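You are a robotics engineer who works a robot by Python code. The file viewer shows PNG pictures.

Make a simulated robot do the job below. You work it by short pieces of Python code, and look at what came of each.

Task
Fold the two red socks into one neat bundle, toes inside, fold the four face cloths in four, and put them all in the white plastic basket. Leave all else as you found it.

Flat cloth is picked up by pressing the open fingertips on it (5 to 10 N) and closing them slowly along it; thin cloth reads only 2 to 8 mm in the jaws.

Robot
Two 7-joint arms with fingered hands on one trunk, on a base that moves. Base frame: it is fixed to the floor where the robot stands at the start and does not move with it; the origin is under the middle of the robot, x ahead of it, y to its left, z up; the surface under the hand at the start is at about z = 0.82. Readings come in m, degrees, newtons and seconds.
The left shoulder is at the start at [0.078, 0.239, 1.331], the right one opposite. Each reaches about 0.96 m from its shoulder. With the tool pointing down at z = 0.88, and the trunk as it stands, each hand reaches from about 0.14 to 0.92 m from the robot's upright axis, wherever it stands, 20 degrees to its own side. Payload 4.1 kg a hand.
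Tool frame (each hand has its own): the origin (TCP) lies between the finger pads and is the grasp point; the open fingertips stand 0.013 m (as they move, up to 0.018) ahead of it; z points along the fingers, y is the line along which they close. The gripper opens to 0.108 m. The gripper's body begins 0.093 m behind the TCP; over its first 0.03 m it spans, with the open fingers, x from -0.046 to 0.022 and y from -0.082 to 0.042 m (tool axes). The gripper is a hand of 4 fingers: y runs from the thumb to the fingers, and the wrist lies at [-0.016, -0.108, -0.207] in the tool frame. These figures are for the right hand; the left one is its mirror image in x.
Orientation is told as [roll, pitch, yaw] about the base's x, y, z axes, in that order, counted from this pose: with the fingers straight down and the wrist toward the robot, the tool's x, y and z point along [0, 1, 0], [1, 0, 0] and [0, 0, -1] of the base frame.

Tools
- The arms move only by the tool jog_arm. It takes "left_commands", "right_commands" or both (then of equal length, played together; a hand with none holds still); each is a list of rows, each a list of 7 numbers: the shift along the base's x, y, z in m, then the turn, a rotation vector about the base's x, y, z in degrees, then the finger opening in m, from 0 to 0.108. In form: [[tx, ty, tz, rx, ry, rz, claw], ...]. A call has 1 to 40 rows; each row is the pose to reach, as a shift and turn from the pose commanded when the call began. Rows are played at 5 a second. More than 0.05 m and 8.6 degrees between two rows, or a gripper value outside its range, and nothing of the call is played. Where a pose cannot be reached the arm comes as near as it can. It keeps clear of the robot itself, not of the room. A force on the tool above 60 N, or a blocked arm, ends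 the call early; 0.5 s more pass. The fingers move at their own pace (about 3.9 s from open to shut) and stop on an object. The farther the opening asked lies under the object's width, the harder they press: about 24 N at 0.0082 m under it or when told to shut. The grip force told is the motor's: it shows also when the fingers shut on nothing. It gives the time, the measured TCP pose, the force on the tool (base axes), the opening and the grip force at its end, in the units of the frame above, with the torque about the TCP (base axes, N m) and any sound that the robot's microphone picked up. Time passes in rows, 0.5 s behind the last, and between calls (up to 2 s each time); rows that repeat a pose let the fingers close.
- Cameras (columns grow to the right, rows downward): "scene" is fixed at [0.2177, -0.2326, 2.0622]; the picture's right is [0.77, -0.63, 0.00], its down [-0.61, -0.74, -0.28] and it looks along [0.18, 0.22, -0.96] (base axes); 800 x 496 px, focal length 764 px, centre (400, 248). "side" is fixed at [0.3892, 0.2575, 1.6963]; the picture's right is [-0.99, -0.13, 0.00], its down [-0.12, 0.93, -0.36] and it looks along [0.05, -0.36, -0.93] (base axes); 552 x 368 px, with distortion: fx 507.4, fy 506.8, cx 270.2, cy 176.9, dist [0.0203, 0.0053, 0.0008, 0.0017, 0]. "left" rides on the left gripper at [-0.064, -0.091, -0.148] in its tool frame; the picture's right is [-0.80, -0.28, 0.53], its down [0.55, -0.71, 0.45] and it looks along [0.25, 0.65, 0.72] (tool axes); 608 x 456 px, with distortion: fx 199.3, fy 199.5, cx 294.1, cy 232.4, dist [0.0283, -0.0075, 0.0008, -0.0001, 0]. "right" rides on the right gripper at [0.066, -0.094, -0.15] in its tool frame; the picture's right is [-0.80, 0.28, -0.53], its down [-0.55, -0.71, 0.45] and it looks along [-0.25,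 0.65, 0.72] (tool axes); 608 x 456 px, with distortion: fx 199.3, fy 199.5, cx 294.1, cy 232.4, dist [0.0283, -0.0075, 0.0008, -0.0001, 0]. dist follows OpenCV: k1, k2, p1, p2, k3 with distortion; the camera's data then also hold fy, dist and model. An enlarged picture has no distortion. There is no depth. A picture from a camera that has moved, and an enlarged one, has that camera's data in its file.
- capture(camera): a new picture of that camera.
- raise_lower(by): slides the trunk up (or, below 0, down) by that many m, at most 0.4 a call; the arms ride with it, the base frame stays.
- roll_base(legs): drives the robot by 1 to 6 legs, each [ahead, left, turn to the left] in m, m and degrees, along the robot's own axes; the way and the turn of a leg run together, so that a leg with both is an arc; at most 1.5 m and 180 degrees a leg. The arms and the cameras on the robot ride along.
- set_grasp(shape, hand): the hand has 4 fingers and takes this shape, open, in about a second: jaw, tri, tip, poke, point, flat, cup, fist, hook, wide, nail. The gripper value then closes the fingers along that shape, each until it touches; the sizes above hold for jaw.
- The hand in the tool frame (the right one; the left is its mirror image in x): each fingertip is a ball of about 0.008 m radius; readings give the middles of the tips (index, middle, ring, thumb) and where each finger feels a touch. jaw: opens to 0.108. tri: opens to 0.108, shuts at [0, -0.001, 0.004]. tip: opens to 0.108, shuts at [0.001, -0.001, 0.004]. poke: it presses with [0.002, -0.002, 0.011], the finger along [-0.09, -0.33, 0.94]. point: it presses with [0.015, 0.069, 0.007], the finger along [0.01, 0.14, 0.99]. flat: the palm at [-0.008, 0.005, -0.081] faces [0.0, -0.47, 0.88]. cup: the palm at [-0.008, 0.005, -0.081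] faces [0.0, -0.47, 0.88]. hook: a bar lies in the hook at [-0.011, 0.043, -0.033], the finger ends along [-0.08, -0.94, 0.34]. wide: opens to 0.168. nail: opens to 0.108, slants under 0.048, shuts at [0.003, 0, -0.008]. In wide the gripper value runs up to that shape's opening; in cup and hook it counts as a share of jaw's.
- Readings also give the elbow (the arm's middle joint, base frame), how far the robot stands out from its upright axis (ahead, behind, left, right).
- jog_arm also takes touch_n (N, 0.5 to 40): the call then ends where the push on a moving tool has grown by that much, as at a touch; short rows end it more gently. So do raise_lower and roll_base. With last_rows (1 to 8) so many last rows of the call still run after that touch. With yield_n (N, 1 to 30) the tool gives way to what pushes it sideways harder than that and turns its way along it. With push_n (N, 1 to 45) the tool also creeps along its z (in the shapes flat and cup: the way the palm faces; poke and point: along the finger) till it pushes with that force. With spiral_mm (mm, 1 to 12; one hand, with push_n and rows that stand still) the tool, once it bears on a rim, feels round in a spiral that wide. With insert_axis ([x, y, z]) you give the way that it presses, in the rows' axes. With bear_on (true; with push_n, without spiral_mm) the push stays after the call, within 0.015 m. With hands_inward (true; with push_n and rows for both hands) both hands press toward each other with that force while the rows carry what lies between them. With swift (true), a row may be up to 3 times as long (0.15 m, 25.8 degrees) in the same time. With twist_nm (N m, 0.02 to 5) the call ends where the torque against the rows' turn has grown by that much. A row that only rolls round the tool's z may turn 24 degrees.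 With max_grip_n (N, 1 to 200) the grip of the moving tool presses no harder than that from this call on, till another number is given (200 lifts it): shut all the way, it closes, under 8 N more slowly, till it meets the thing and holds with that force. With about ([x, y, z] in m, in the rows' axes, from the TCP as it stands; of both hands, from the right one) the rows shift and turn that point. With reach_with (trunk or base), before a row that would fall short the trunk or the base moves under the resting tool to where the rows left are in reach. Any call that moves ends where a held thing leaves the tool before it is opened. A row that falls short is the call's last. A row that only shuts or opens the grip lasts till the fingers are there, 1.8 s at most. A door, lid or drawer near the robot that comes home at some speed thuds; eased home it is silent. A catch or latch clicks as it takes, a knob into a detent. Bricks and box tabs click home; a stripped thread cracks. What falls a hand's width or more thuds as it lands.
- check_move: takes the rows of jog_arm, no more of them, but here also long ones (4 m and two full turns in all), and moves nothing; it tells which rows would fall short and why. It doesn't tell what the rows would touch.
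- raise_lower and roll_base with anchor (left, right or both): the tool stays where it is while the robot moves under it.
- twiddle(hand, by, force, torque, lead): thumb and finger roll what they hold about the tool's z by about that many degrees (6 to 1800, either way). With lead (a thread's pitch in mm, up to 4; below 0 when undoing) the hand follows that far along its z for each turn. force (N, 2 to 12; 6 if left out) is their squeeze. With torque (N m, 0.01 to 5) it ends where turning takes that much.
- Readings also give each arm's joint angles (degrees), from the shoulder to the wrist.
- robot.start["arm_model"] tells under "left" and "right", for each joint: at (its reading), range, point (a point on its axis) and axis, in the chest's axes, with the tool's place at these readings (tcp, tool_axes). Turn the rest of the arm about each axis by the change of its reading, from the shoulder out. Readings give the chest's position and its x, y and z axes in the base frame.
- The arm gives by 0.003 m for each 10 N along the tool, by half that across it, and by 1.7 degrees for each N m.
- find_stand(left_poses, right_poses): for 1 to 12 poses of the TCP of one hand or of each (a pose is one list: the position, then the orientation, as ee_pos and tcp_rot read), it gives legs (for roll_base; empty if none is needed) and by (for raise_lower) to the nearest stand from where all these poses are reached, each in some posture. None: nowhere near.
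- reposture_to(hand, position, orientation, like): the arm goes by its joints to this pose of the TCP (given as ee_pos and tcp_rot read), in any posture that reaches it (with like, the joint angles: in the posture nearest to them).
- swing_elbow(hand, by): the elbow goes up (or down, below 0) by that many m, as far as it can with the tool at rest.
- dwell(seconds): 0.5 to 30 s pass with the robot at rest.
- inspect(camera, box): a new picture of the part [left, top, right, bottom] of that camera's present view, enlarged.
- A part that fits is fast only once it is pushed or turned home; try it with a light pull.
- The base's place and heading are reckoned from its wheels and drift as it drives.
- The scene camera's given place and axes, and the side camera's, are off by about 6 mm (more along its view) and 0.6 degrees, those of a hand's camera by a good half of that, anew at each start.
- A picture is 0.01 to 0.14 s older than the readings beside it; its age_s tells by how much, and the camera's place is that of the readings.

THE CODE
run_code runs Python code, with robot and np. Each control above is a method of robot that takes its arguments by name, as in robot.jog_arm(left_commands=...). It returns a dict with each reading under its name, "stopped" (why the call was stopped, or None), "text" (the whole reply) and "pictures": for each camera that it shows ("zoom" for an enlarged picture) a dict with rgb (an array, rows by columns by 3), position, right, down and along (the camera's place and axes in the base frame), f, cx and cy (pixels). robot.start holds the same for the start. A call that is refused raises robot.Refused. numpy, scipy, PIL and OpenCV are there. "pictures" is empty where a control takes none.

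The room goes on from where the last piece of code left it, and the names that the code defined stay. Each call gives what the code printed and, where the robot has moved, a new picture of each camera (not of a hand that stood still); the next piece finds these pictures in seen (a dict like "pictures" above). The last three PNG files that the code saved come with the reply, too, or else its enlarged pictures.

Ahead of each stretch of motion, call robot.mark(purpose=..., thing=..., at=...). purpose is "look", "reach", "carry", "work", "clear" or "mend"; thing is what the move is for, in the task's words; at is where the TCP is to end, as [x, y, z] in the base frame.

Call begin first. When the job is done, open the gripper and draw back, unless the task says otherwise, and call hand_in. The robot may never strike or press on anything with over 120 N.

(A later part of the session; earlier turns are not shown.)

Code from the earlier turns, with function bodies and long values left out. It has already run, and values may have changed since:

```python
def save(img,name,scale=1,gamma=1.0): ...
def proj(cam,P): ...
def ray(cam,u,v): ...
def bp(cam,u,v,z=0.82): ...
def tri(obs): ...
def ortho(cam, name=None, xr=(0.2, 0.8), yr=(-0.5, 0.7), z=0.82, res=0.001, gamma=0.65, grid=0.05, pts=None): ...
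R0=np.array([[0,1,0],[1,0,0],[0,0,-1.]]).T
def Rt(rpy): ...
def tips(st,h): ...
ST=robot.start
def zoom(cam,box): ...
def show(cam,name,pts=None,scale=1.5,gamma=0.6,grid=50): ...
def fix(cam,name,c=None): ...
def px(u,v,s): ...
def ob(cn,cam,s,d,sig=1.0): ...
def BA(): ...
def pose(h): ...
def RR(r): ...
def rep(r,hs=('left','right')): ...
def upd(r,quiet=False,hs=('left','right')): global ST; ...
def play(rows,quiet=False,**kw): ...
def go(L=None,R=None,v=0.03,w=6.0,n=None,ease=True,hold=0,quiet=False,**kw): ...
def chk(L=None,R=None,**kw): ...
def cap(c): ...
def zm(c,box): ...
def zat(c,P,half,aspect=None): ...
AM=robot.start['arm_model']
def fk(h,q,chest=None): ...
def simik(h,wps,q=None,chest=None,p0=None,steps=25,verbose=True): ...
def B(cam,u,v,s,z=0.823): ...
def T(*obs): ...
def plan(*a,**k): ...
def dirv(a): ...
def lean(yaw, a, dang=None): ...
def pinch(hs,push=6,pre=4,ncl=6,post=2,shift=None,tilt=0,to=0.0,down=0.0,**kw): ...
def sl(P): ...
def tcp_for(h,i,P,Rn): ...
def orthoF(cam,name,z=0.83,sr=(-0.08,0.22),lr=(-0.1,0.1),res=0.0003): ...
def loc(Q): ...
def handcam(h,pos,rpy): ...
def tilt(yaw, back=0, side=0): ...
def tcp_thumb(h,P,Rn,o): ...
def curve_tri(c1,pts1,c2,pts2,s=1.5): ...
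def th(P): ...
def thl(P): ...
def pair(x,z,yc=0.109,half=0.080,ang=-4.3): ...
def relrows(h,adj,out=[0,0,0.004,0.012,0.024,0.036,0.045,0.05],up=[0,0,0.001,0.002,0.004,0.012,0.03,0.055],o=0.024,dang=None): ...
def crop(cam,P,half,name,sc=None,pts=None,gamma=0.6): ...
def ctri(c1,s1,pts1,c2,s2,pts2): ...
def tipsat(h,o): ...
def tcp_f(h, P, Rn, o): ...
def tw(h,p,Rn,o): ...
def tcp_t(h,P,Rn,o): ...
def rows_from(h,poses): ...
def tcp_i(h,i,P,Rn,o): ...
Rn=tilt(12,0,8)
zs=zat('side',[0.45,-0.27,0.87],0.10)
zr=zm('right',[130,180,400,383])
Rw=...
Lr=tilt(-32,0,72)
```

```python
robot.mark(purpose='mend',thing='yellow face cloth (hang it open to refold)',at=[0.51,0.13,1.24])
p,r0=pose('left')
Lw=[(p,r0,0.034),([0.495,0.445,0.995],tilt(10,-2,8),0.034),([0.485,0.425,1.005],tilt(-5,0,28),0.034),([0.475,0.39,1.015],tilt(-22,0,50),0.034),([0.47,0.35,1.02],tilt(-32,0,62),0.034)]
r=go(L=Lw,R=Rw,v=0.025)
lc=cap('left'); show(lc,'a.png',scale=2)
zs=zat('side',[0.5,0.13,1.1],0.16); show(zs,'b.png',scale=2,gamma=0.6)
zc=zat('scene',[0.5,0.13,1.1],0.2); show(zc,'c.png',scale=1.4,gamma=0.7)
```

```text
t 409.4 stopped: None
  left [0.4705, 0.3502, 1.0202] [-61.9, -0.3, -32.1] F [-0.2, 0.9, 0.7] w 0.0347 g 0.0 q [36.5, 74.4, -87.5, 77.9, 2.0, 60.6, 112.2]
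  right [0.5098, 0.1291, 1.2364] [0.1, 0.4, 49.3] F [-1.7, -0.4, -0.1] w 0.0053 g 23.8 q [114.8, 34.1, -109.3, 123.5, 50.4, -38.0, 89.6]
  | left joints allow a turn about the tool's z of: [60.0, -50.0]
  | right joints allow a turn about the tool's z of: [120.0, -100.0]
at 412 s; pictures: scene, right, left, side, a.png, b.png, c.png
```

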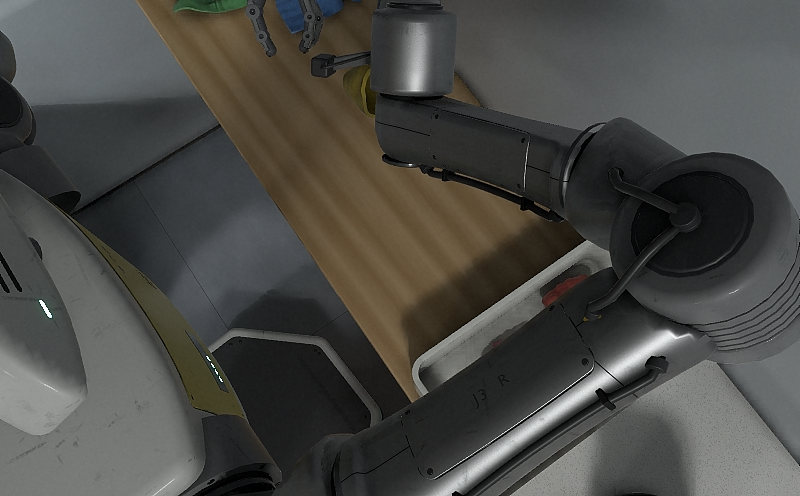

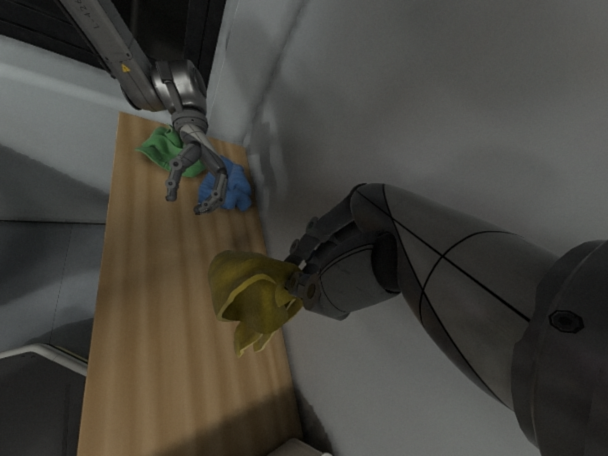

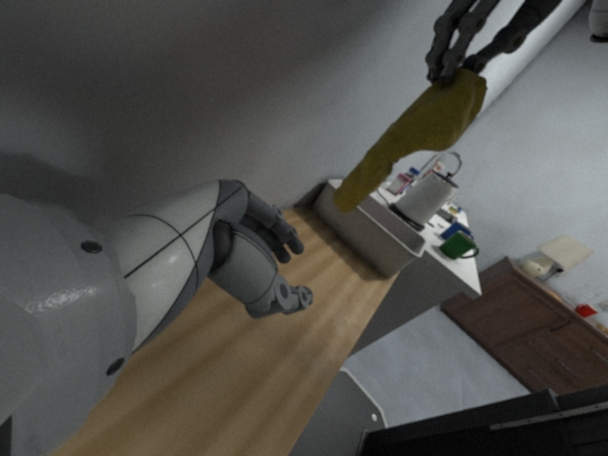

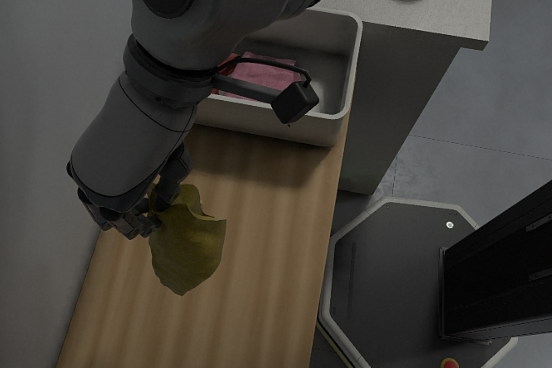

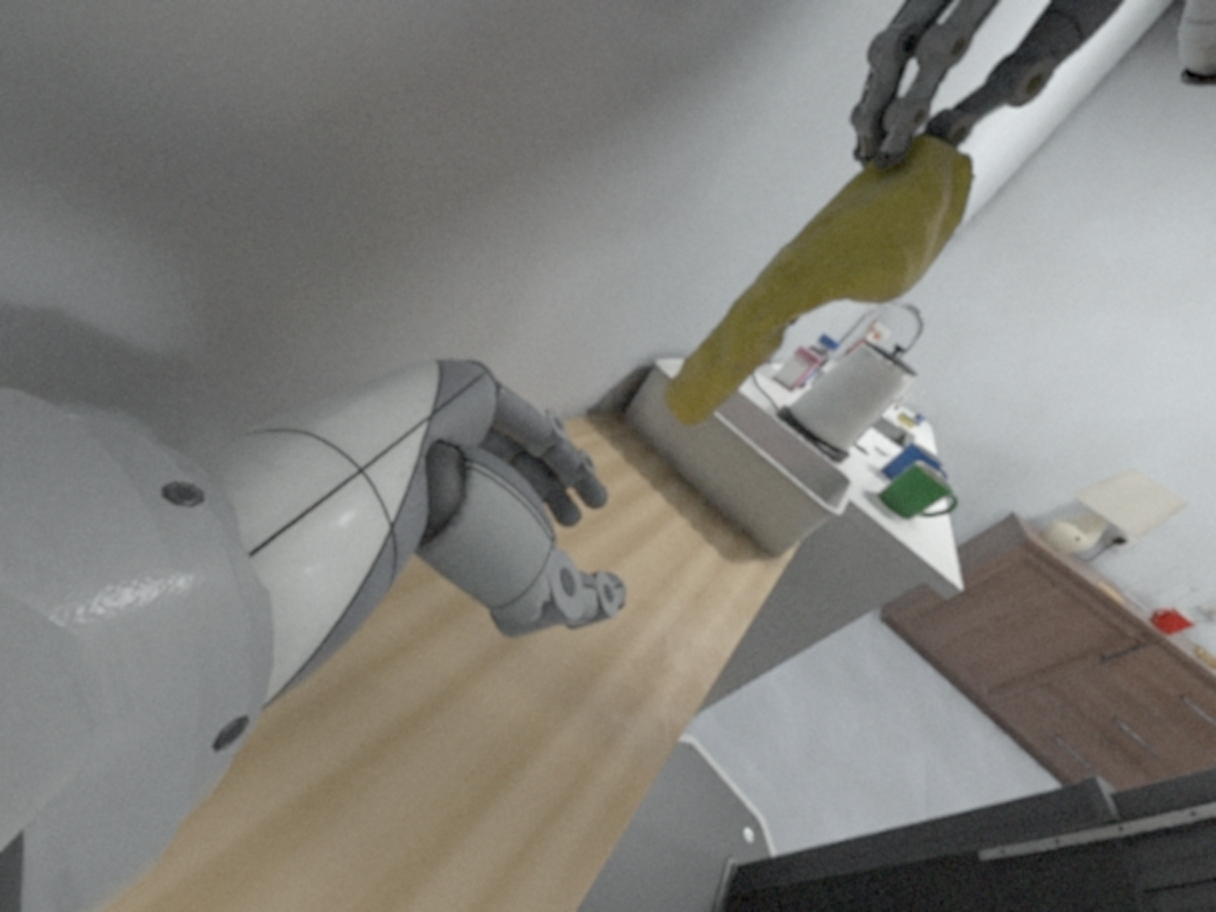

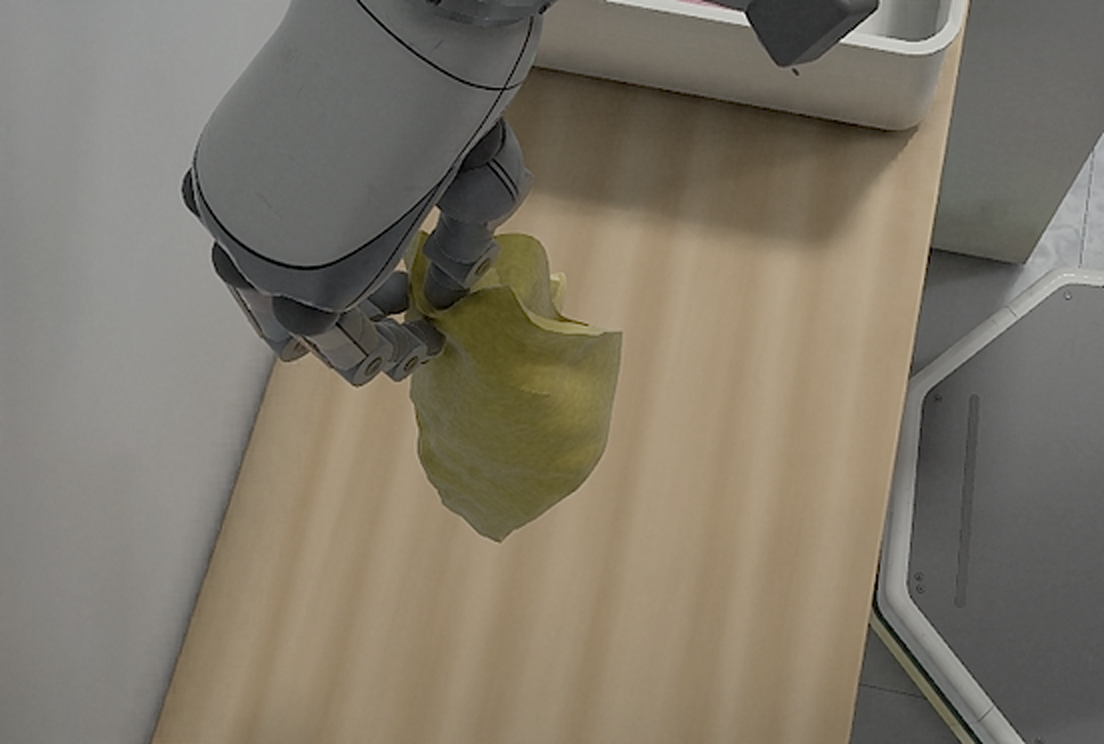

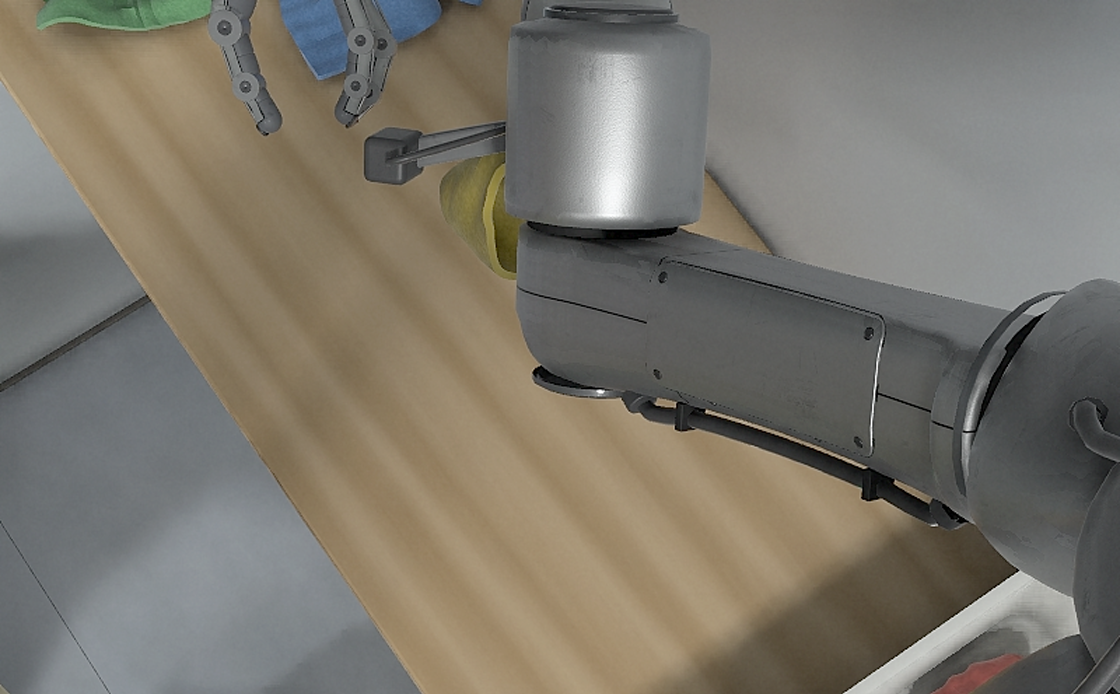

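```python
zl=zm('left',[290,30,540,217]); show(zl,'a.png',scale=1.8,gamma=0.5)
zr=zm('right',[170,230,350,365]); show(zr,'b.png',scale=1.8,gamma=0.55)
print(tips(ST,'right').round(3))
```

```text
[[0.511 0.144 1.231]
 [0.525 0.13  1.233]
 [0.535 0.115 1.236]
 [0.506 0.127 1.235]]
at 412 s; pictures: a.png, b.png
```

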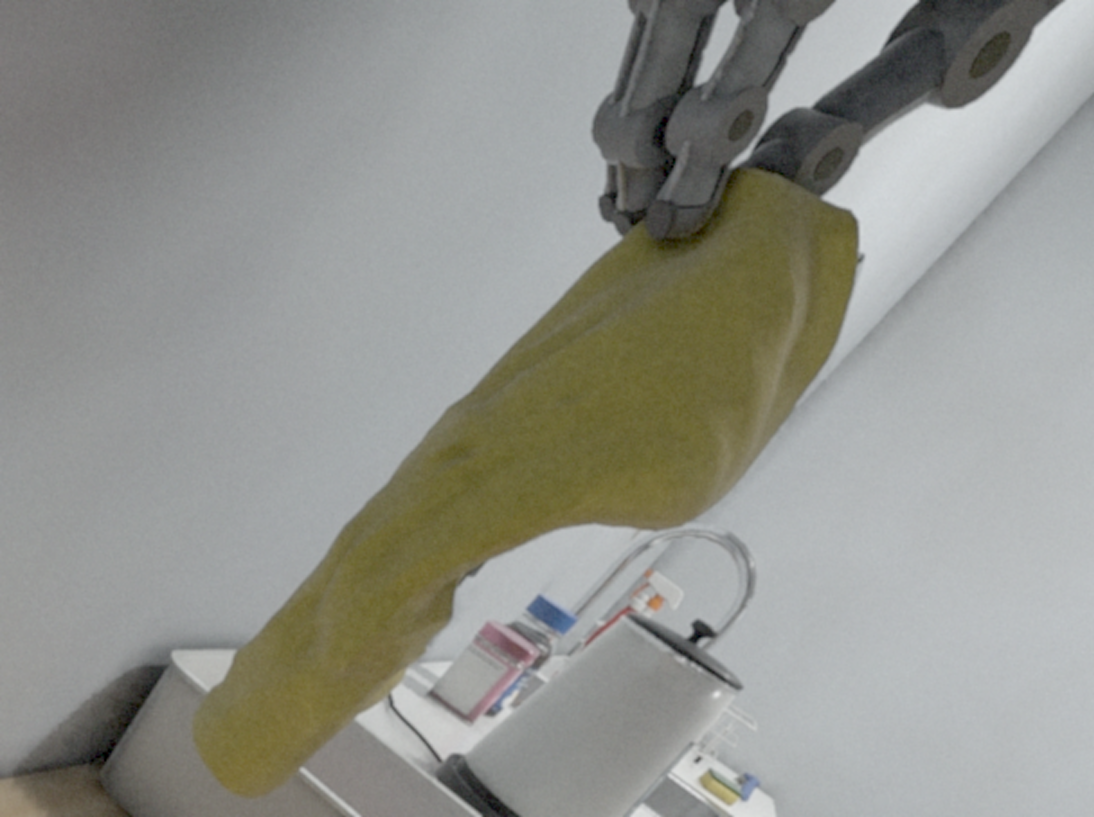

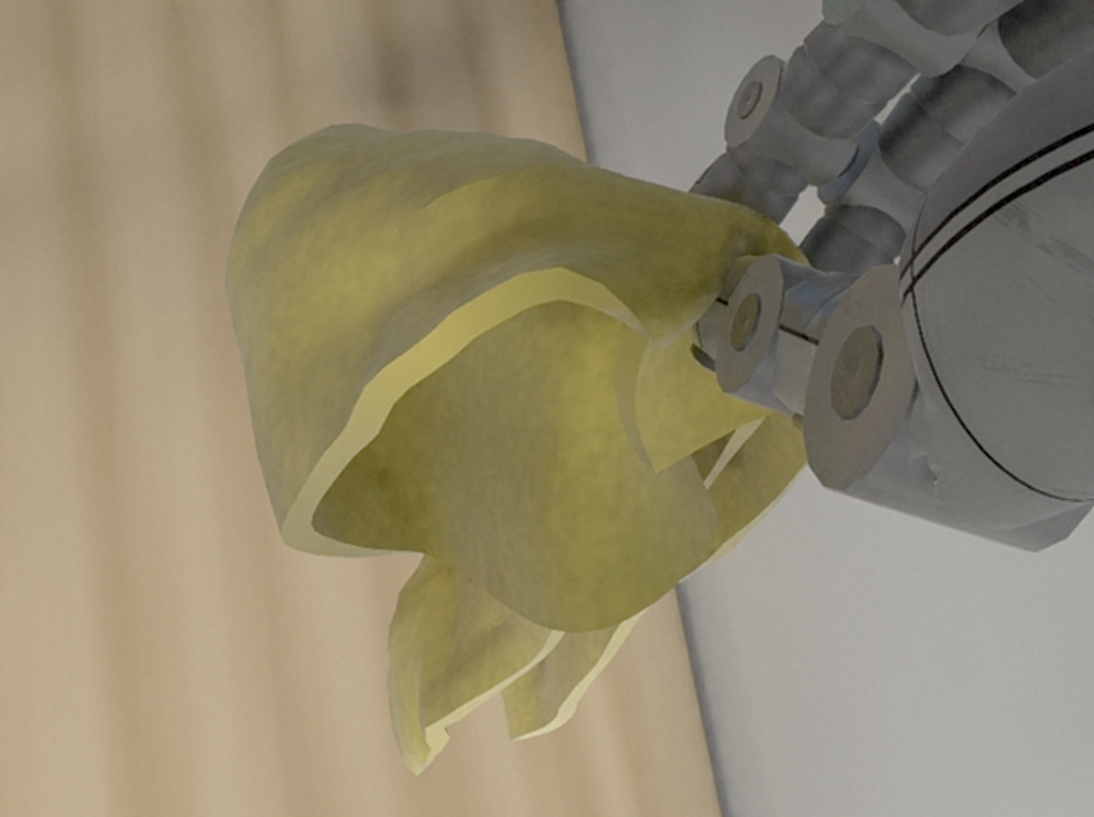

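```python
sil=[(850,215),(830,350),(760,450),(670,528),(570,527),(460,580),(450,620),(390,695),(330,740),(270,790),(230,790),(195,730),(235,660),(300,590),(340,530)]
print('corner a'); 
def alongray(cam,u,v,s,others,zs_):
    for z in zs_:
        P=B(cam,u,v,s,z); print('  ',P.round(3),[tuple(((proj(c,P)+.5)*sc_).round(0)) for c,sc_ in others])
for nm,uv in (('a',(415,772)),('b',(513,740)),('crease end',(285,540))):
    print(nm); alongray(zr,*uv,1.8,[(zl,1.8),(zs,2)],[1.22,1.18,1.14,1.10,1.06,1.03,1.0,0.97])
print('left tip'); 
for y in (0.10,0.13,0.16,0.19):
    d=ray(zl,*px(240,795,1.8)); t=(y-zl['position'][1])/d[1]; P=zl['position']+t*d; print(P.round(3),((proj(zs,P)+.5)*2).round(0),((proj(zr,P)+.5)*1.8).round(0))
```

```text
corner a
a
   [0.453 0.088 1.22 ] [(np.float64(824.0), np.float64(382.0)), (np.float64(623.0), np.float64(218.0))]
   [0.466 0.083 1.18 ] [(np.float64(678.0), np.float64(483.0)), (np.float64(601.0), np.float64(238.0))]
   [0.478 0.079 1.14 ] [(np.float64(558.0), np.float64(566.0)), (np.float64(582.0), np.float64(256.0))]
   [0.491 0.074 1.1  ] [(np.float64(457.0), np.float64(636.0)), (np.float64(566.0), np.float64(271.0))]
   [0.503 0.069 1.06 ] [(np.float64(371.0), np.float64(696.0)), (np.float64(552.0), np.float64(285.0))]
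   [0.513 0.065 1.03 ] [(np.float64(314.0), np.float64(735.0)), (np.float64(542.0), np.float64(294.0))]
   [0.522 0.062 1.   ] [(np.float64(264.0), np.float64(770.0)), (np.float64(533.0), np.float64(302.0))]
   [0.531 0.058 0.97 ] [(np.float64(217.0), np.float64(802.0)), (np.float64(525.0), np.float64(310.0))]
b
   [0.466 0.087 1.22 ] [(np.float64(787.0), np.float64(363.0)), (np.float64(590.0), np.float64(211.0))]
   [0.481 0.082 1.18 ] [(np.float64(640.0), np.float64(460.0)), (np.float64(563.0), np.float64(230.0))]
   [0.496 0.077 1.14 ] [(np.float64(518.0), np.float64(540.0)), (np.float64(540.0), np.float64(247.0))]
   [0.512 0.072 1.1  ] [(np.float64(416.0), np.float64(606.0)), (np.float64(520.0), np.float64(262.0))]
   [0.527 0.067 1.06 ] [(np.float64(330.0), np.float64(663.0)), (np.float64(502.0), np.float64(274.0))]
   [0.539 0.063 1.03 ] [(np.float64(273.0), np.float64(700.0)), (np.float64(491.0), np.float64(283.0))]
   [0.551 0.059 1.   ] [(np.float64(222.0), np.float64(734.0)), (np.float64(480.0), np.float64(291.0))]
   [0.562 0.055 0.97 ] [(np.float64(176.0), np.float64(764.0)), (np.float64(469.0), np.float64(298.0))]
crease end
   [0.443 0.117 1.22 ] [(np.float64(871.0), np.float64(381.0)), (np.float64(638.0), np.float64(297.0))]
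   [0.453 0.119 1.18 ] [(np.float64(716.0), np.float64(493.0)), (np.float64(618.0), np.float64(330.0))]
   [0.463 0.122 1.14 ] [(np.float64(584.0), np.float64(588.0)), (np.float64(601.0), np.float64(359.0))]
   [0.473 0.124 1.1  ] [(np.float64(472.0), np.float64(669.0)), (np.float64(586.0), np.float64(385.0))]
   [0.483 0.126 1.06 ] [(np.float64(374.0), np.float64(739.0)), (np.float64(573.0), np.float64(407.0))]
   [0.491 0.128 1.03 ] [(np.float64(309.0), np.float64(786.0)), (np.float64(564.0), np.float64(423.0))]
   [0.498 0.13  1.   ] [(np.float64(250.0), np.float64(829.0)), (np.float64(555.0), np.float64(437.0))]
   [0.506 0.131 0.97 ] [(np.float64(196.0), np.float64(868.0)), (np.float64(548.0), np.float64(450.0))]
left tip
[0.516 0.1   0.997] [532. 377.] [365. 632.]
[0.511 0.13  1.009] [529. 431.] [337. 522.]
[0.505 0.16  1.021] [525. 489.] [310. 411.]
[0.499 0.19  1.032] [522. 551.] [282. 299.]
at 412 s; pictures: none, as the robot has not moved
```

```python
for yw in (-40,-60,-80,-100):
    print('yaw',yw); simik('right',[([0.53,0.07,1.22],lean(0,0)),([0.55,0.03,1.20],lean(yw,0))])
for yw,sd_ in ((20,65),(40,65),(55,60),(70,60)):
    print('L',yw,sd_); simik('left',[([0.50,0.10,1.06],tilt(yw,0,sd_))])
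```

```text
yaw -40
right [0.53 0.07 1.22] err 0.000 q [ 115.   30. -108.  127.   60.  -69.  130.] elbow [ 0.439 -0.239  1.605] wrist [0.422 0.054 1.427]
right [0.55 0.03 1.2 ] err 0.000 q [ 114.   25. -107.  118.   81.  -83.  154.] elbow [ 0.444 -0.202  1.593] wrist [0.457 0.087 1.407]
yaw -60
right [0.53 0.07 1.22] err 0.000 q [ 115.   30. -108.  127.   60.  -69.  130.] elbow [ 0.439 -0.239  1.605] wrist [0.422 0.054 1.427]
right [0.55 0.03 1.2 ] err 0.000 q [ 114.   21. -105.  110.   95.  -89.  165.] elbow [ 0.444 -0.175  1.586] wrist [0.482 0.116 1.407]
yaw -80
right [0.53 0.07 1.22] err 0.000 q [ 115.   30. -108.  127.   60.  -69.  130.] elbow [ 0.439 -0.239  1.605] wrist [0.422 0.054 1.427]
right [0.55 0.03 1.2 ] err 0.002 q [ 115.   17. -105.  100.  108.  -92.  172.] elbow [ 0.44  -0.151  1.584] wrist [0.515 0.134 1.407]
yaw -100
right [0.53 0.07 1.22] err 0.000 q [ 115.   30. -108.  127.   60.  -69.  130.] elbow [ 0.439 -0.239  1.605] wrist [0.422 0.054 1.427]
right [0.55 0.03 1.2 ] err 0.003 q [ 126.    8. -120.   89.  134.  -82.  172.] elbow [ 0.4   -0.081  1.62 ] wrist [0.553 0.139 1.407]
L 20 65
left [0.5  0.1  1.06] err 0.000 q [ -7.  30. -36. 126.  -3. -33.  99.] elbow [0.048 0.418 1.074] wrist [0.332 0.246 1.133]
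L 40 65
left [0.5  0.1  1.06] err 0.000 q [-18.   4. -30. 125. -23. -40.  93.] elbow [-0.024  0.246  1.042] wrist [0.292 0.179 1.133]
L 55 60
left [0.5  0.1  1.06] err 0.000 q [-21. -10. -31. 121. -46. -45. 100.] elbow [-0.033  0.156  1.054] wrist [0.284 0.119 1.149]
L 70 60
left [0.5  0.1  1.06] err 0.008 q [-27. -23. -28. 113. -71. -41. 114.] elbow [-0.044  0.072  1.089] wrist [0.283 0.067 1.144]
at 412 s; pictures: none, as the robot has not moved
```

```python
for nm,uv in (('tip',(500,540)),('l',(430,480)),('r',(590,470))):
    print(nm); alongray(zs,*uv,2,[(zl,1.8),(zr,1.8),(zc,1.4)],[1.16,1.13,1.10,1.07,1.04,1.01,0.98])
zl2=zm('left',[320,140,420,215]); show(zl2,'a.png',scale=1.8,gamma=0.45)
zs2=zat('side',[0.5,0.14,1.1],0.07); show(zs2,'b.png',scale=2,gamma=0.5)
```

```text
tip
   [0.487 0.2   1.16 ] [(np.float64(549.0), np.float64(468.0)), (np.float64(364.0), np.float64(82.0)), (np.float64(461.0), np.float64(153.0))]
   [0.492 0.197 1.13 ] [(np.float64(452.0), np.float64(559.0)), (np.float64(352.0), np.float64(149.0)), (np.float64(475.0), np.float64(178.0))]
   [0.498 0.194 1.1  ] [(np.float64(369.0), np.float64(637.0)), (np.float64(341.0), np.float64(205.0)), (np.float64(489.0), np.float64(202.0))]
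   [0.503 0.191 1.07 ] [(np.float64(298.0), np.float64(703.0)), (np.float64(332.0), np.float64(253.0)), (np.float64(502.0), np.float64(224.0))]
   [0.509 0.187 1.04 ] [(np.float64(236.0), np.float64(761.0)), (np.float64(324.0), np.float64(294.0)), (np.float64(514.0), np.float64(246.0))]
   [0.514 0.184 1.01 ] [(np.float64(182.0), np.float64(812.0)), (np.float64(317.0), np.float64(329.0)), (np.float64(525.0), np.float64(266.0))]
   [0.52  0.181 0.98 ] [(np.float64(134.0), np.float64(857.0)), (np.float64(312.0), np.float64(361.0)), (np.float64(536.0), np.float64(285.0))]
l
   [0.517 0.182 1.16 ] [(np.float64(465.0), np.float64(418.0)), (np.float64(526.0), np.float64(153.0)), (np.float64(526.0), np.float64(145.0))]
   [0.525 0.177 1.13 ] [(np.float64(378.0), np.float64(503.0)), (np.float64(508.0), np.float64(215.0)), (np.float64(542.0), np.float64(170.0))]
   [0.532 0.173 1.1  ] [(np.float64(305.0), np.float64(575.0)), (np.float64(493.0), np.float64(266.0)), (np.float64(557.0), np.float64(194.0))]
   [0.539 0.169 1.07 ] [(np.float64(241.0), np.float64(638.0)), (np.float64(480.0), np.float64(310.0)), (np.float64(571.0), np.float64(216.0))]
   [0.546 0.165 1.04 ] [(np.float64(185.0), np.float64(692.0)), (np.float64(469.0), np.float64(348.0)), (np.float64(584.0), np.float64(237.0))]
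   [0.553 0.16  1.01 ] [(np.float64(136.0), np.float64(740.0)), (np.float64(459.0), np.float64(381.0)), (np.float64(597.0), np.float64(257.0))]
   [0.561 0.156 0.98 ] [(np.float64(93.0), np.float64(783.0)), (np.float64(451.0), np.float64(409.0)), (np.float64(609.0), np.float64(277.0))]
r
   [0.457 0.17  1.16 ] [(np.float64(648.0), np.float64(536.0)), (np.float64(233.0), np.float64(250.0)), (np.float64(453.0), np.float64(222.0))]
   [0.461 0.165 1.13 ] [(np.float64(554.0), np.float64(620.0)), (np.float64(225.0), np.float64(318.0)), (np.float64(467.0), np.float64(249.0))]
   [0.465 0.16  1.1  ] [(np.float64(474.0), np.float64(691.0)), (np.float64(218.0), np.float64(375.0)), (np.float64(481.0), np.float64(275.0))]
   [0.469 0.155 1.07 ] [(np.float64(405.0), np.float64(753.0)), (np.float64(212.0), np.float64(422.0)), (np.float64(493.0), np.float64(299.0))]
   [0.473 0.15  1.04 ] [(np.float64(344.0), np.float64(806.0)), (np.float64(207.0), np.float64(463.0)), (np.float64(505.0), np.float64(322.0))]
   [0.477 0.146 1.01 ] [(np.float64(291.0), np.float64(854.0)), (np.float64(202.0), np.float64(498.0)), (np.float64(517.0), np.float64(344.0))]
   [0.481 0.141 0.98 ] [(np.float64(244.0), np.float64(896.0)), (np.float64(198.0), np.float64(528.0)), (np.float64(528.0), np.float64(365.0))]
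at 412 s; pictures: a.png, b.png
```

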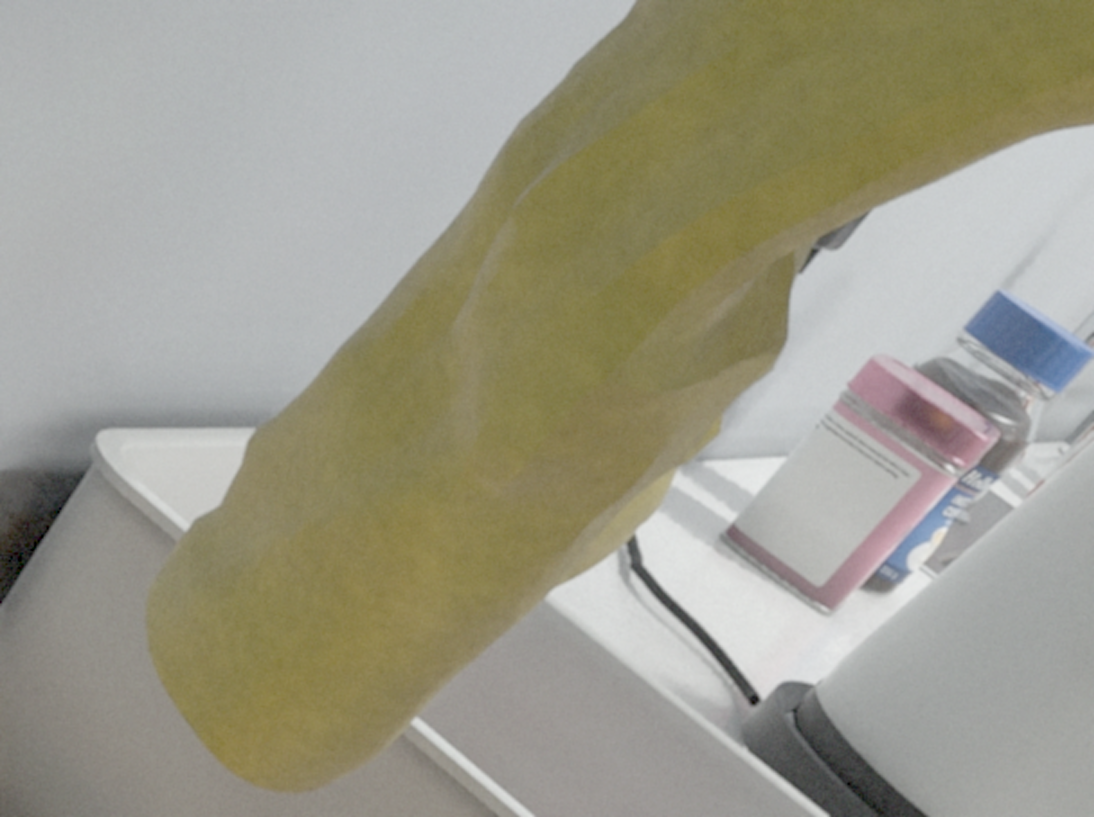

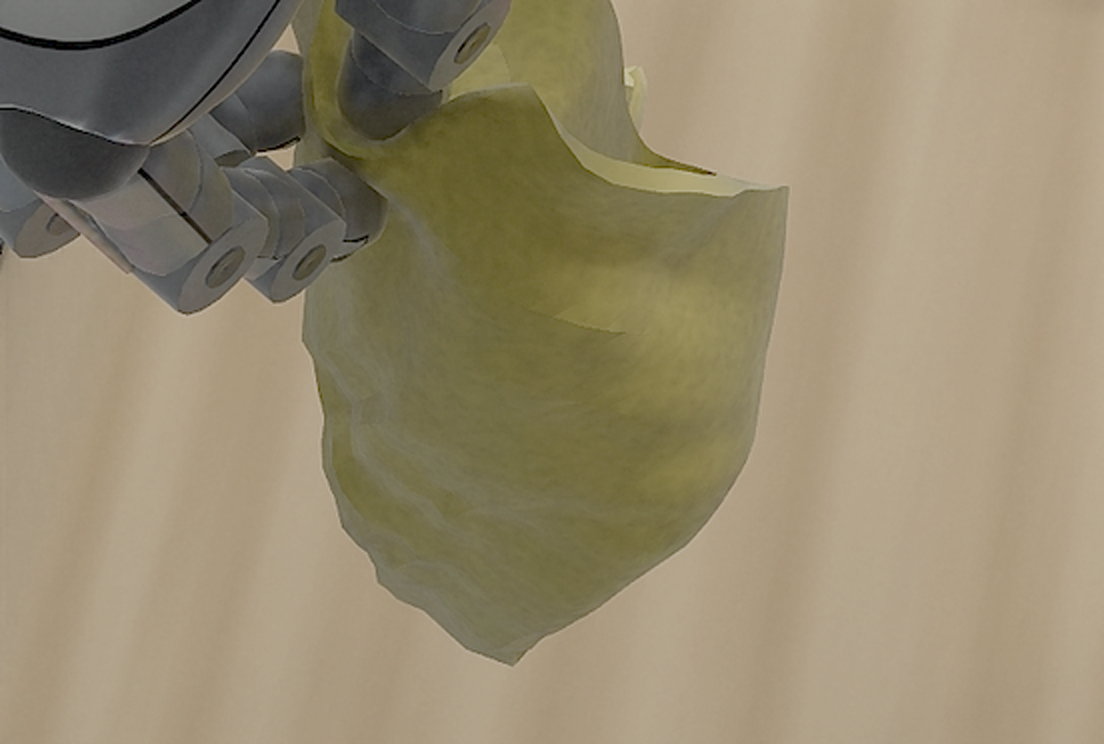

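```python
Rw=[([0.535,0.07,1.225],lean(-5,0)),([0.555,0.025,1.21],lean(-74,0))]
Lw=[([0.46,0.27,1.04],tilt(-8,0,64),0.03),([0.455,0.19,1.075],tilt(22,0,66),0.03)]
chk(L=Lw,R=Rw,v=0.025,w=6.5)
simik('left',[(w[0],w[1]) for w in Lw]+[([0.52,0.07,1.06],tilt(28,0,66))])
```

```text
21 rows
every row is in reach
left fingertips at the last pose, as now bent (base frame): [[0.481, 0.193, 1.082], [0.478, 0.2, 1.064], [0.474, 0.21, 1.051], [0.432, 0.179, 1.072]]
right fingertips at the last pose, as now bent (base frame): [[0.567, 0.016, 1.205], [0.547, 0.013, 1.206], [0.529, 0.013, 1.21], [0.556, 0.029, 1.209]]
left [0.46 0.27 1.04] err 0.000 q [ 14.  78. -65. 111.  24.  22.  98.] elbow [0.14  0.608 1.319] wrist [0.38  0.476 1.116]
left [0.455 0.19  1.075] err 0.000 q [-19.  38. -24. 133.   8. -27.  92.] elbow [-0.029  0.464  1.116] wrist [0.281 0.331 1.144]
left [0.52 0.07 1.06] err 0.000 q [-10.  12. -32. 123.  -9. -39.  90.] elbow [0.029 0.307 1.038] wrist [0.333 0.192 1.129]
at 412 s; pictures: scene, side
```

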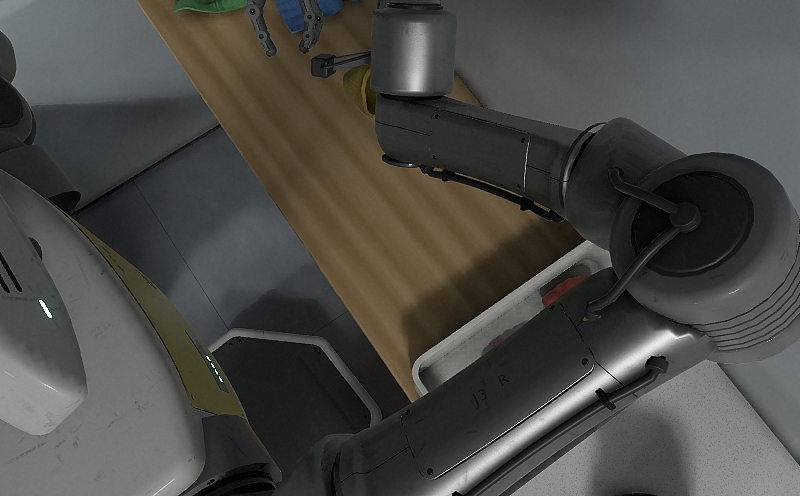

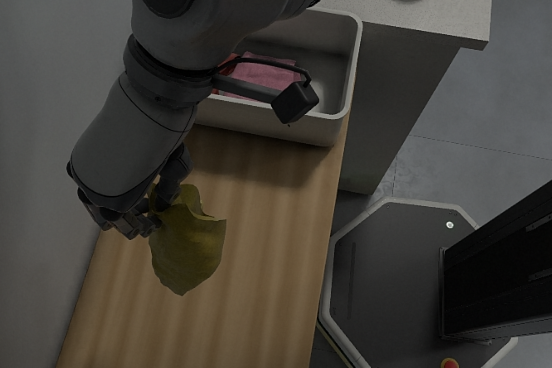

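```python
Rw=[([0.535,0.115,1.225],lean(-5,0)),([0.56,0.10,1.21],lean(-74,0))]
Lw=[([0.465,0.315,1.04],tilt(-8,0,64),0.03),([0.47,0.27,1.07],tilt(22,0,66),0.03)]
chk(L=Lw,R=Rw,v=0.025,w=6.5)
r=go(L=Lw,R=Rw,v=0.025,w=6.5)
lc=cap('left'); 
zl=zat('left',[0.53,0.13,1.1],0.12); show(zl,'a.png',scale=1.8,gamma=0.5)
zr=zm('right',[150,230,350,380]); show(zr,'b.png',scale=1.8,gamma=0.55)
zc=zat('scene',[0.52,0.15,1.08],0.11); show(zc,'c.png',scale=1.4,gamma=0.7)
```

```text
21 rows
every row is in reach
left fingertips at the last pose, as now bent (base frame): [[0.496, 0.273, 1.077], [0.493, 0.28, 1.059], [0.489, 0.29, 1.046], [0.447, 0.259, 1.067]]
right fingertips at the last pose, as now bent (base frame): [[0.572, 0.091, 1.205], [0.552, 0.088, 1.206], [0.534, 0.088, 1.21], [0.561, 0.104, 1.209]]
t 417.3 stopped: None
  left [0.4697, 0.2693, 1.0705] [-65.7, 0.3, 22.3] F [-0.2, 1.6, 2.4] w 0.0329 g 0.0 q [-21.4, 46.0, -15.1, 130.1, 27.6, -20.4, 82.7]
  right [0.56, 0.1009, 1.2099] [-0.3, 0.0, -73.4] F [0.4, -0.7, 2.9] w 0.0049 g 23.9 q [116.2, 8.8, -101.9, 89.5, 107.7, -94.6, 167.4]
  | left joints allow a turn about the tool's z of: [360.0, -120.0]
  | right joints allow a turn about the tool's z of: [10.0, -260.0]
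at 418 s; pictures: scene, right, left, side, a.png, b.png, c.png
```

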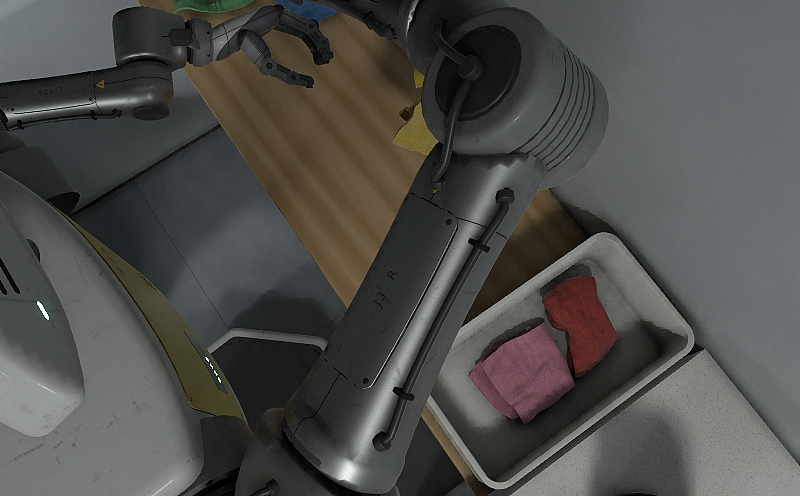

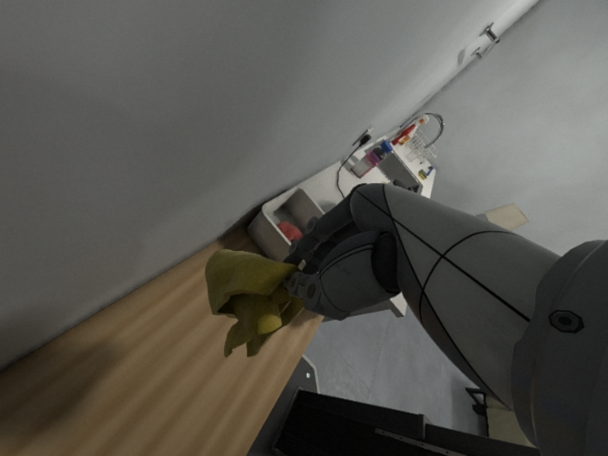

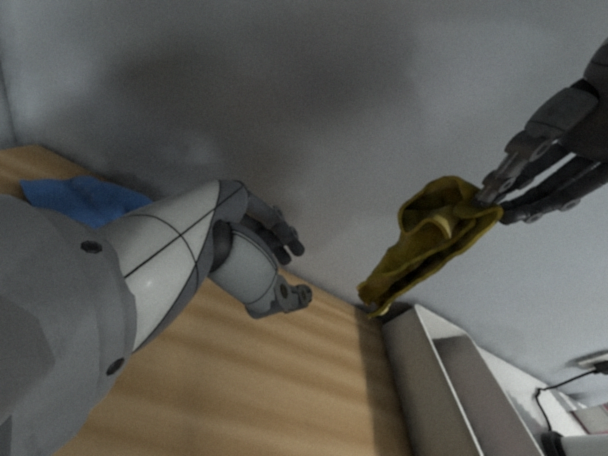

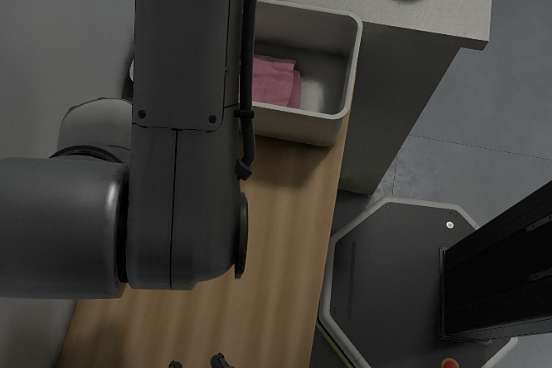

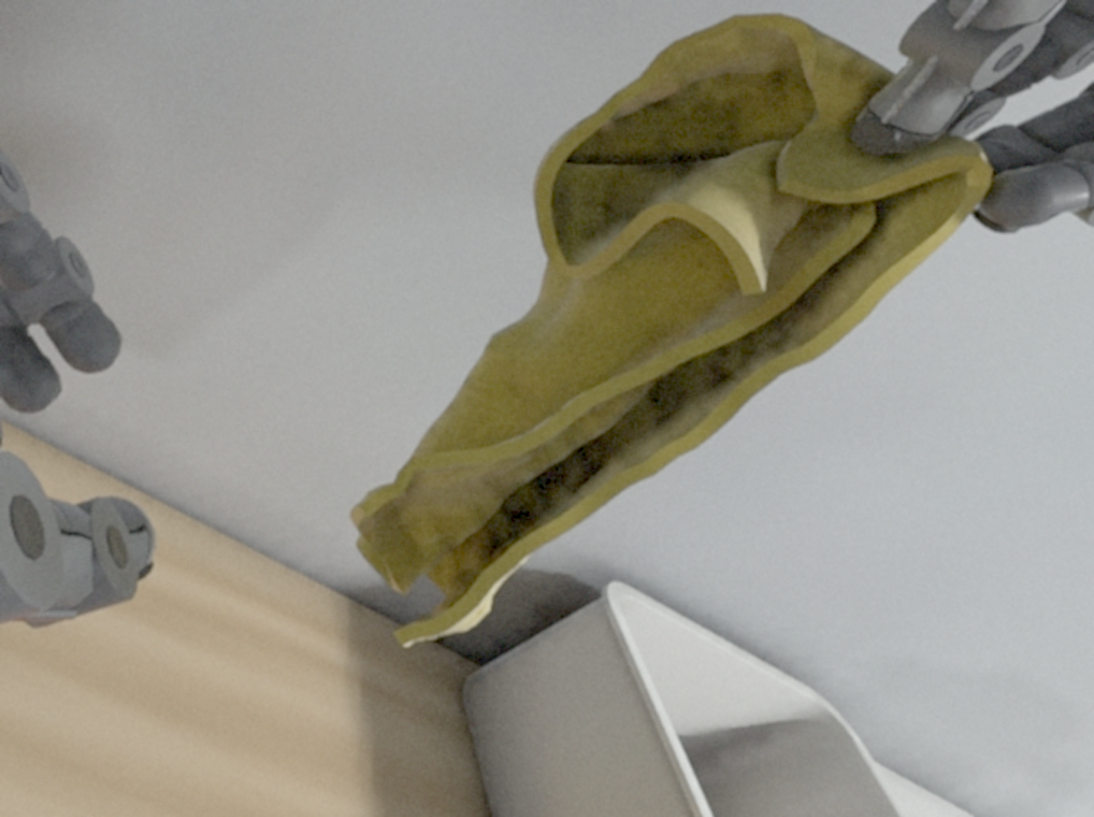

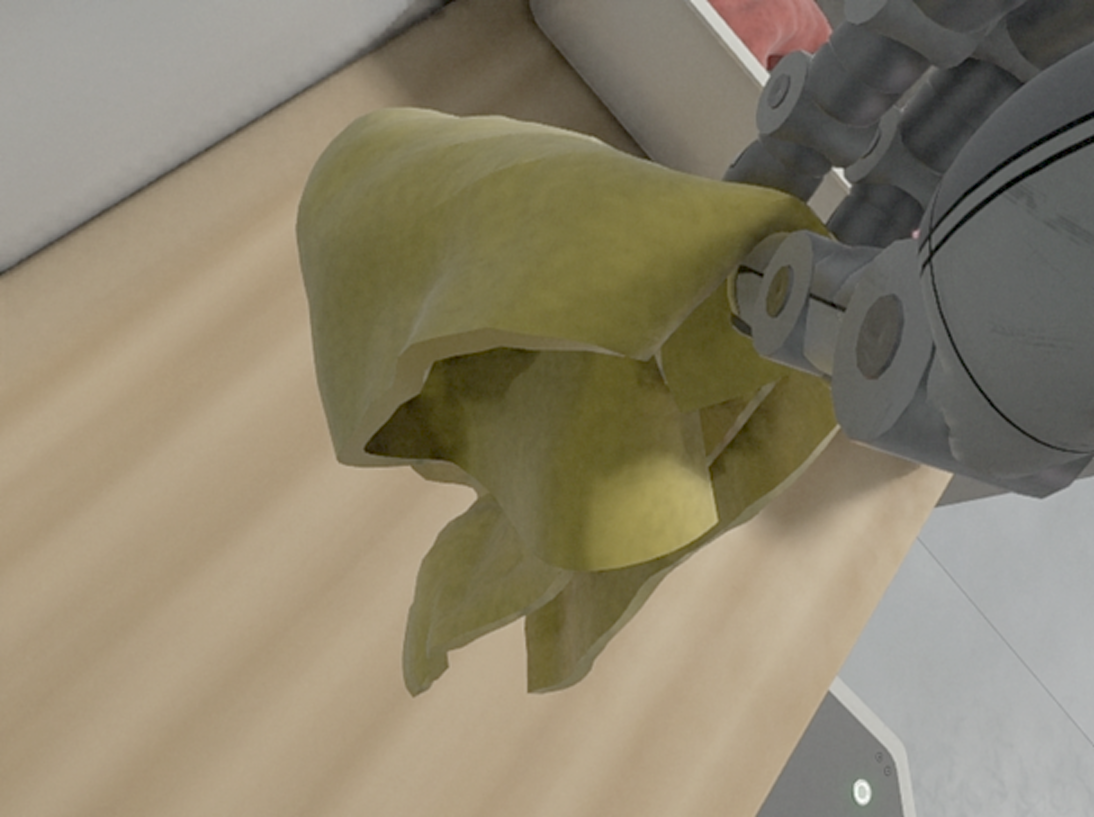

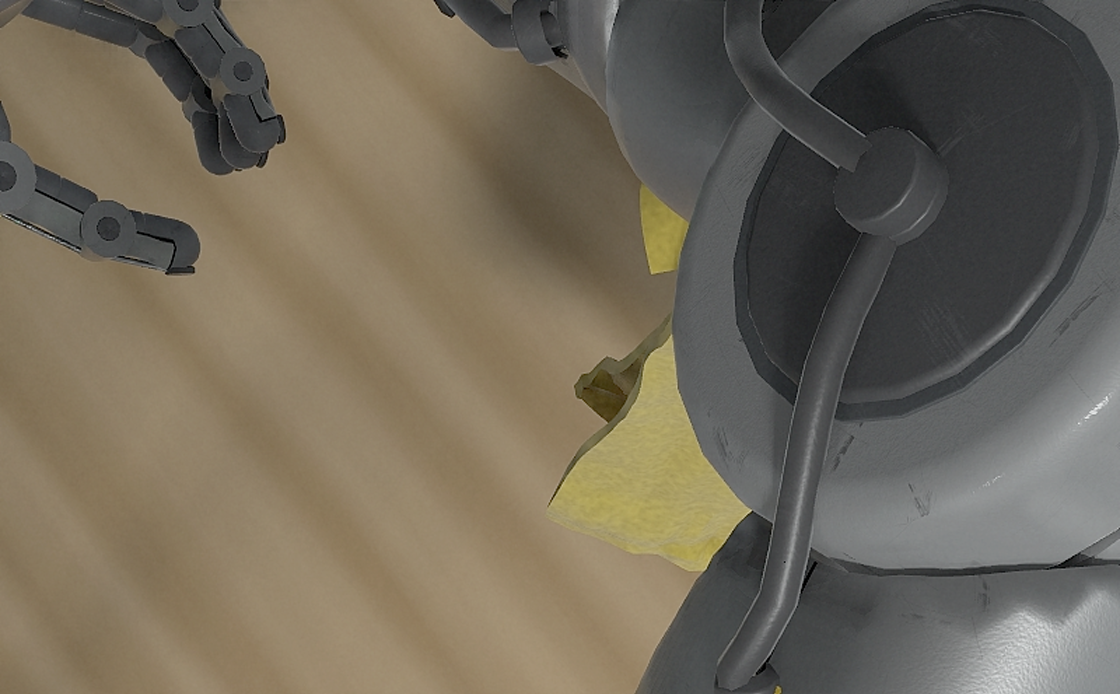

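```python
c4,e=T((zc,547,513,1.4),(zl,403,642,1.8),(zr,530,692,1.8)); print('c4',c4.round(4),e)
print(T((zl,403,642,1.8),(zr,530,692,1.8)))
c3,e=T((zc,575,390,1.4),(zl,353,515,1.8),(zr,415,695,1.8)); print('c3',c3.round(4),e)
print('long edge'); ctri(zl,1.8,[(440,628),(480,595),(530,545),(640,472),(750,385)],zr,1.8,[(530,692),(570,686),(592,665),(625,620),(670,565),(750,515),(835,430)])
print('long edge sc'); ctri(zl,1.8,[(440,628),(480,595),(530,545),(640,472)],zc,1.4,[(547,513),(570,465),(610,425),(635,395),(645,355),(668,335)])
print('bottom edge'); ctri(zc,1.4,[(580,533),(630,553),(690,570)],zr,1.8,[(530,692),(527,650),(525,615),(520,560),(500,500)])
print('c3 edge'); ctri(zl,1.8,[(380,492),(415,462),(500,450),(580,400)],zr,1.8,[(415,695),(447,668),(450,648),(500,622),(540,600),(570,572),(620,545)])
```

```text
c4 [0.4976 0.1277 1.022 ] 2.8
(array([0.4984, 0.1269, 1.0214]), np.float64(1.7))
c3 [0.5268 0.1506 1.0361] 3.3
long edge
(440, 628) [0.497 0.124 1.035] 0.1
(480, 595) [0.499 0.123 1.051] 0.0
(530, 545) [0.505 0.121 1.071] 0.1
(640, 472) [0.514 0.11  1.104] 0.1
(750, 385) [0.52  0.107 1.139] 0.2
long edge sc
(440, 628) [0.496 0.125 1.036] 0.2
(480, 595) [0.499 0.124 1.051] 0.2
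(530, 545) [0.506 0.121 1.071] 0.1
(640, 472) [0.513 0.112 1.105] 0.0
bottom edge
(580, 533) [0.503 0.119 1.012] 0.0
(630, 553) [0.514 0.106 1.004] 0.1
(690, 570) [0.529 0.092 0.993] 0.1
c3 edge
(380, 492) [0.529 0.149 1.046] 0.1
(415, 462) [0.531 0.147 1.061] 0.0
(500, 450) [0.53  0.131 1.08 ] 0.0
(580, 400) [0.533 0.125 1.106] 0.0
at 418 s; pictures: none, as the robot has not moved
```

```python
Rn=tilt(33,0,69); Rm=Rn.as_matrix()@R0; zt=Rm[:,2]; yt=Rm[:,1]
P=np.array([0.511,0.113,1.034])-0.004*zt-0.002*yt
print(P.round(4),zt.round(2))
Lw=[(P-0.075*zt-0.002*yt,tilt(31,0,68),0.026),(P,Rn,0.026)]
chk(L=Lw,v=0.018)
robot.mark(purpose='reach',thing='yellow face cloth (a free corner)',at=P.round(3).tolist())
r=go(L=Lw,v=0.018)
print(tips(ST,'left').round(4))
zl=zm('left',[230,200,430,350]); show(zl,'a.png',scale=1.8,gamma=0.5)
zr=zm('right',[150,230,350,380]); show(zr,'b.png',scale=1.8,gamma=0.55)
zc=zat('scene',[0.51,0.13,1.04],0.07); show(zc,'c.png',scale=1.4,gamma=0.7)
```

```text
[0.5073 0.115  1.0354] [ 0.51 -0.78 -0.36]
12 rows
every row is in reach
left fingertips at the last pose, as now bent (base frame): [[0.53, 0.122, 1.042], [0.527, 0.128, 1.024], [0.521, 0.136, 1.01], [0.488, 0.101, 1.033]]
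t 421.9 stopped: None
  left [0.5072, 0.1159, 1.035] [-69.1, -0.2, 32.7] F [0.1, 0.6, 2.1] w 0.0248 g 0.1 q [-18.2, 6.4, -23.1, 123.2, -0.8, -30.8, 77.1]
  | left joints allow a turn about the tool's z of: [310.0, -40.0]
[[0.5281 0.1216 1.0416]
 [0.5238 0.126  1.0244]
 [0.521  0.1349 1.0101]
 [0.4911 0.1026 1.0323]]
at 423 s; pictures: scene, left, side, a.png, b.png, c.png
```

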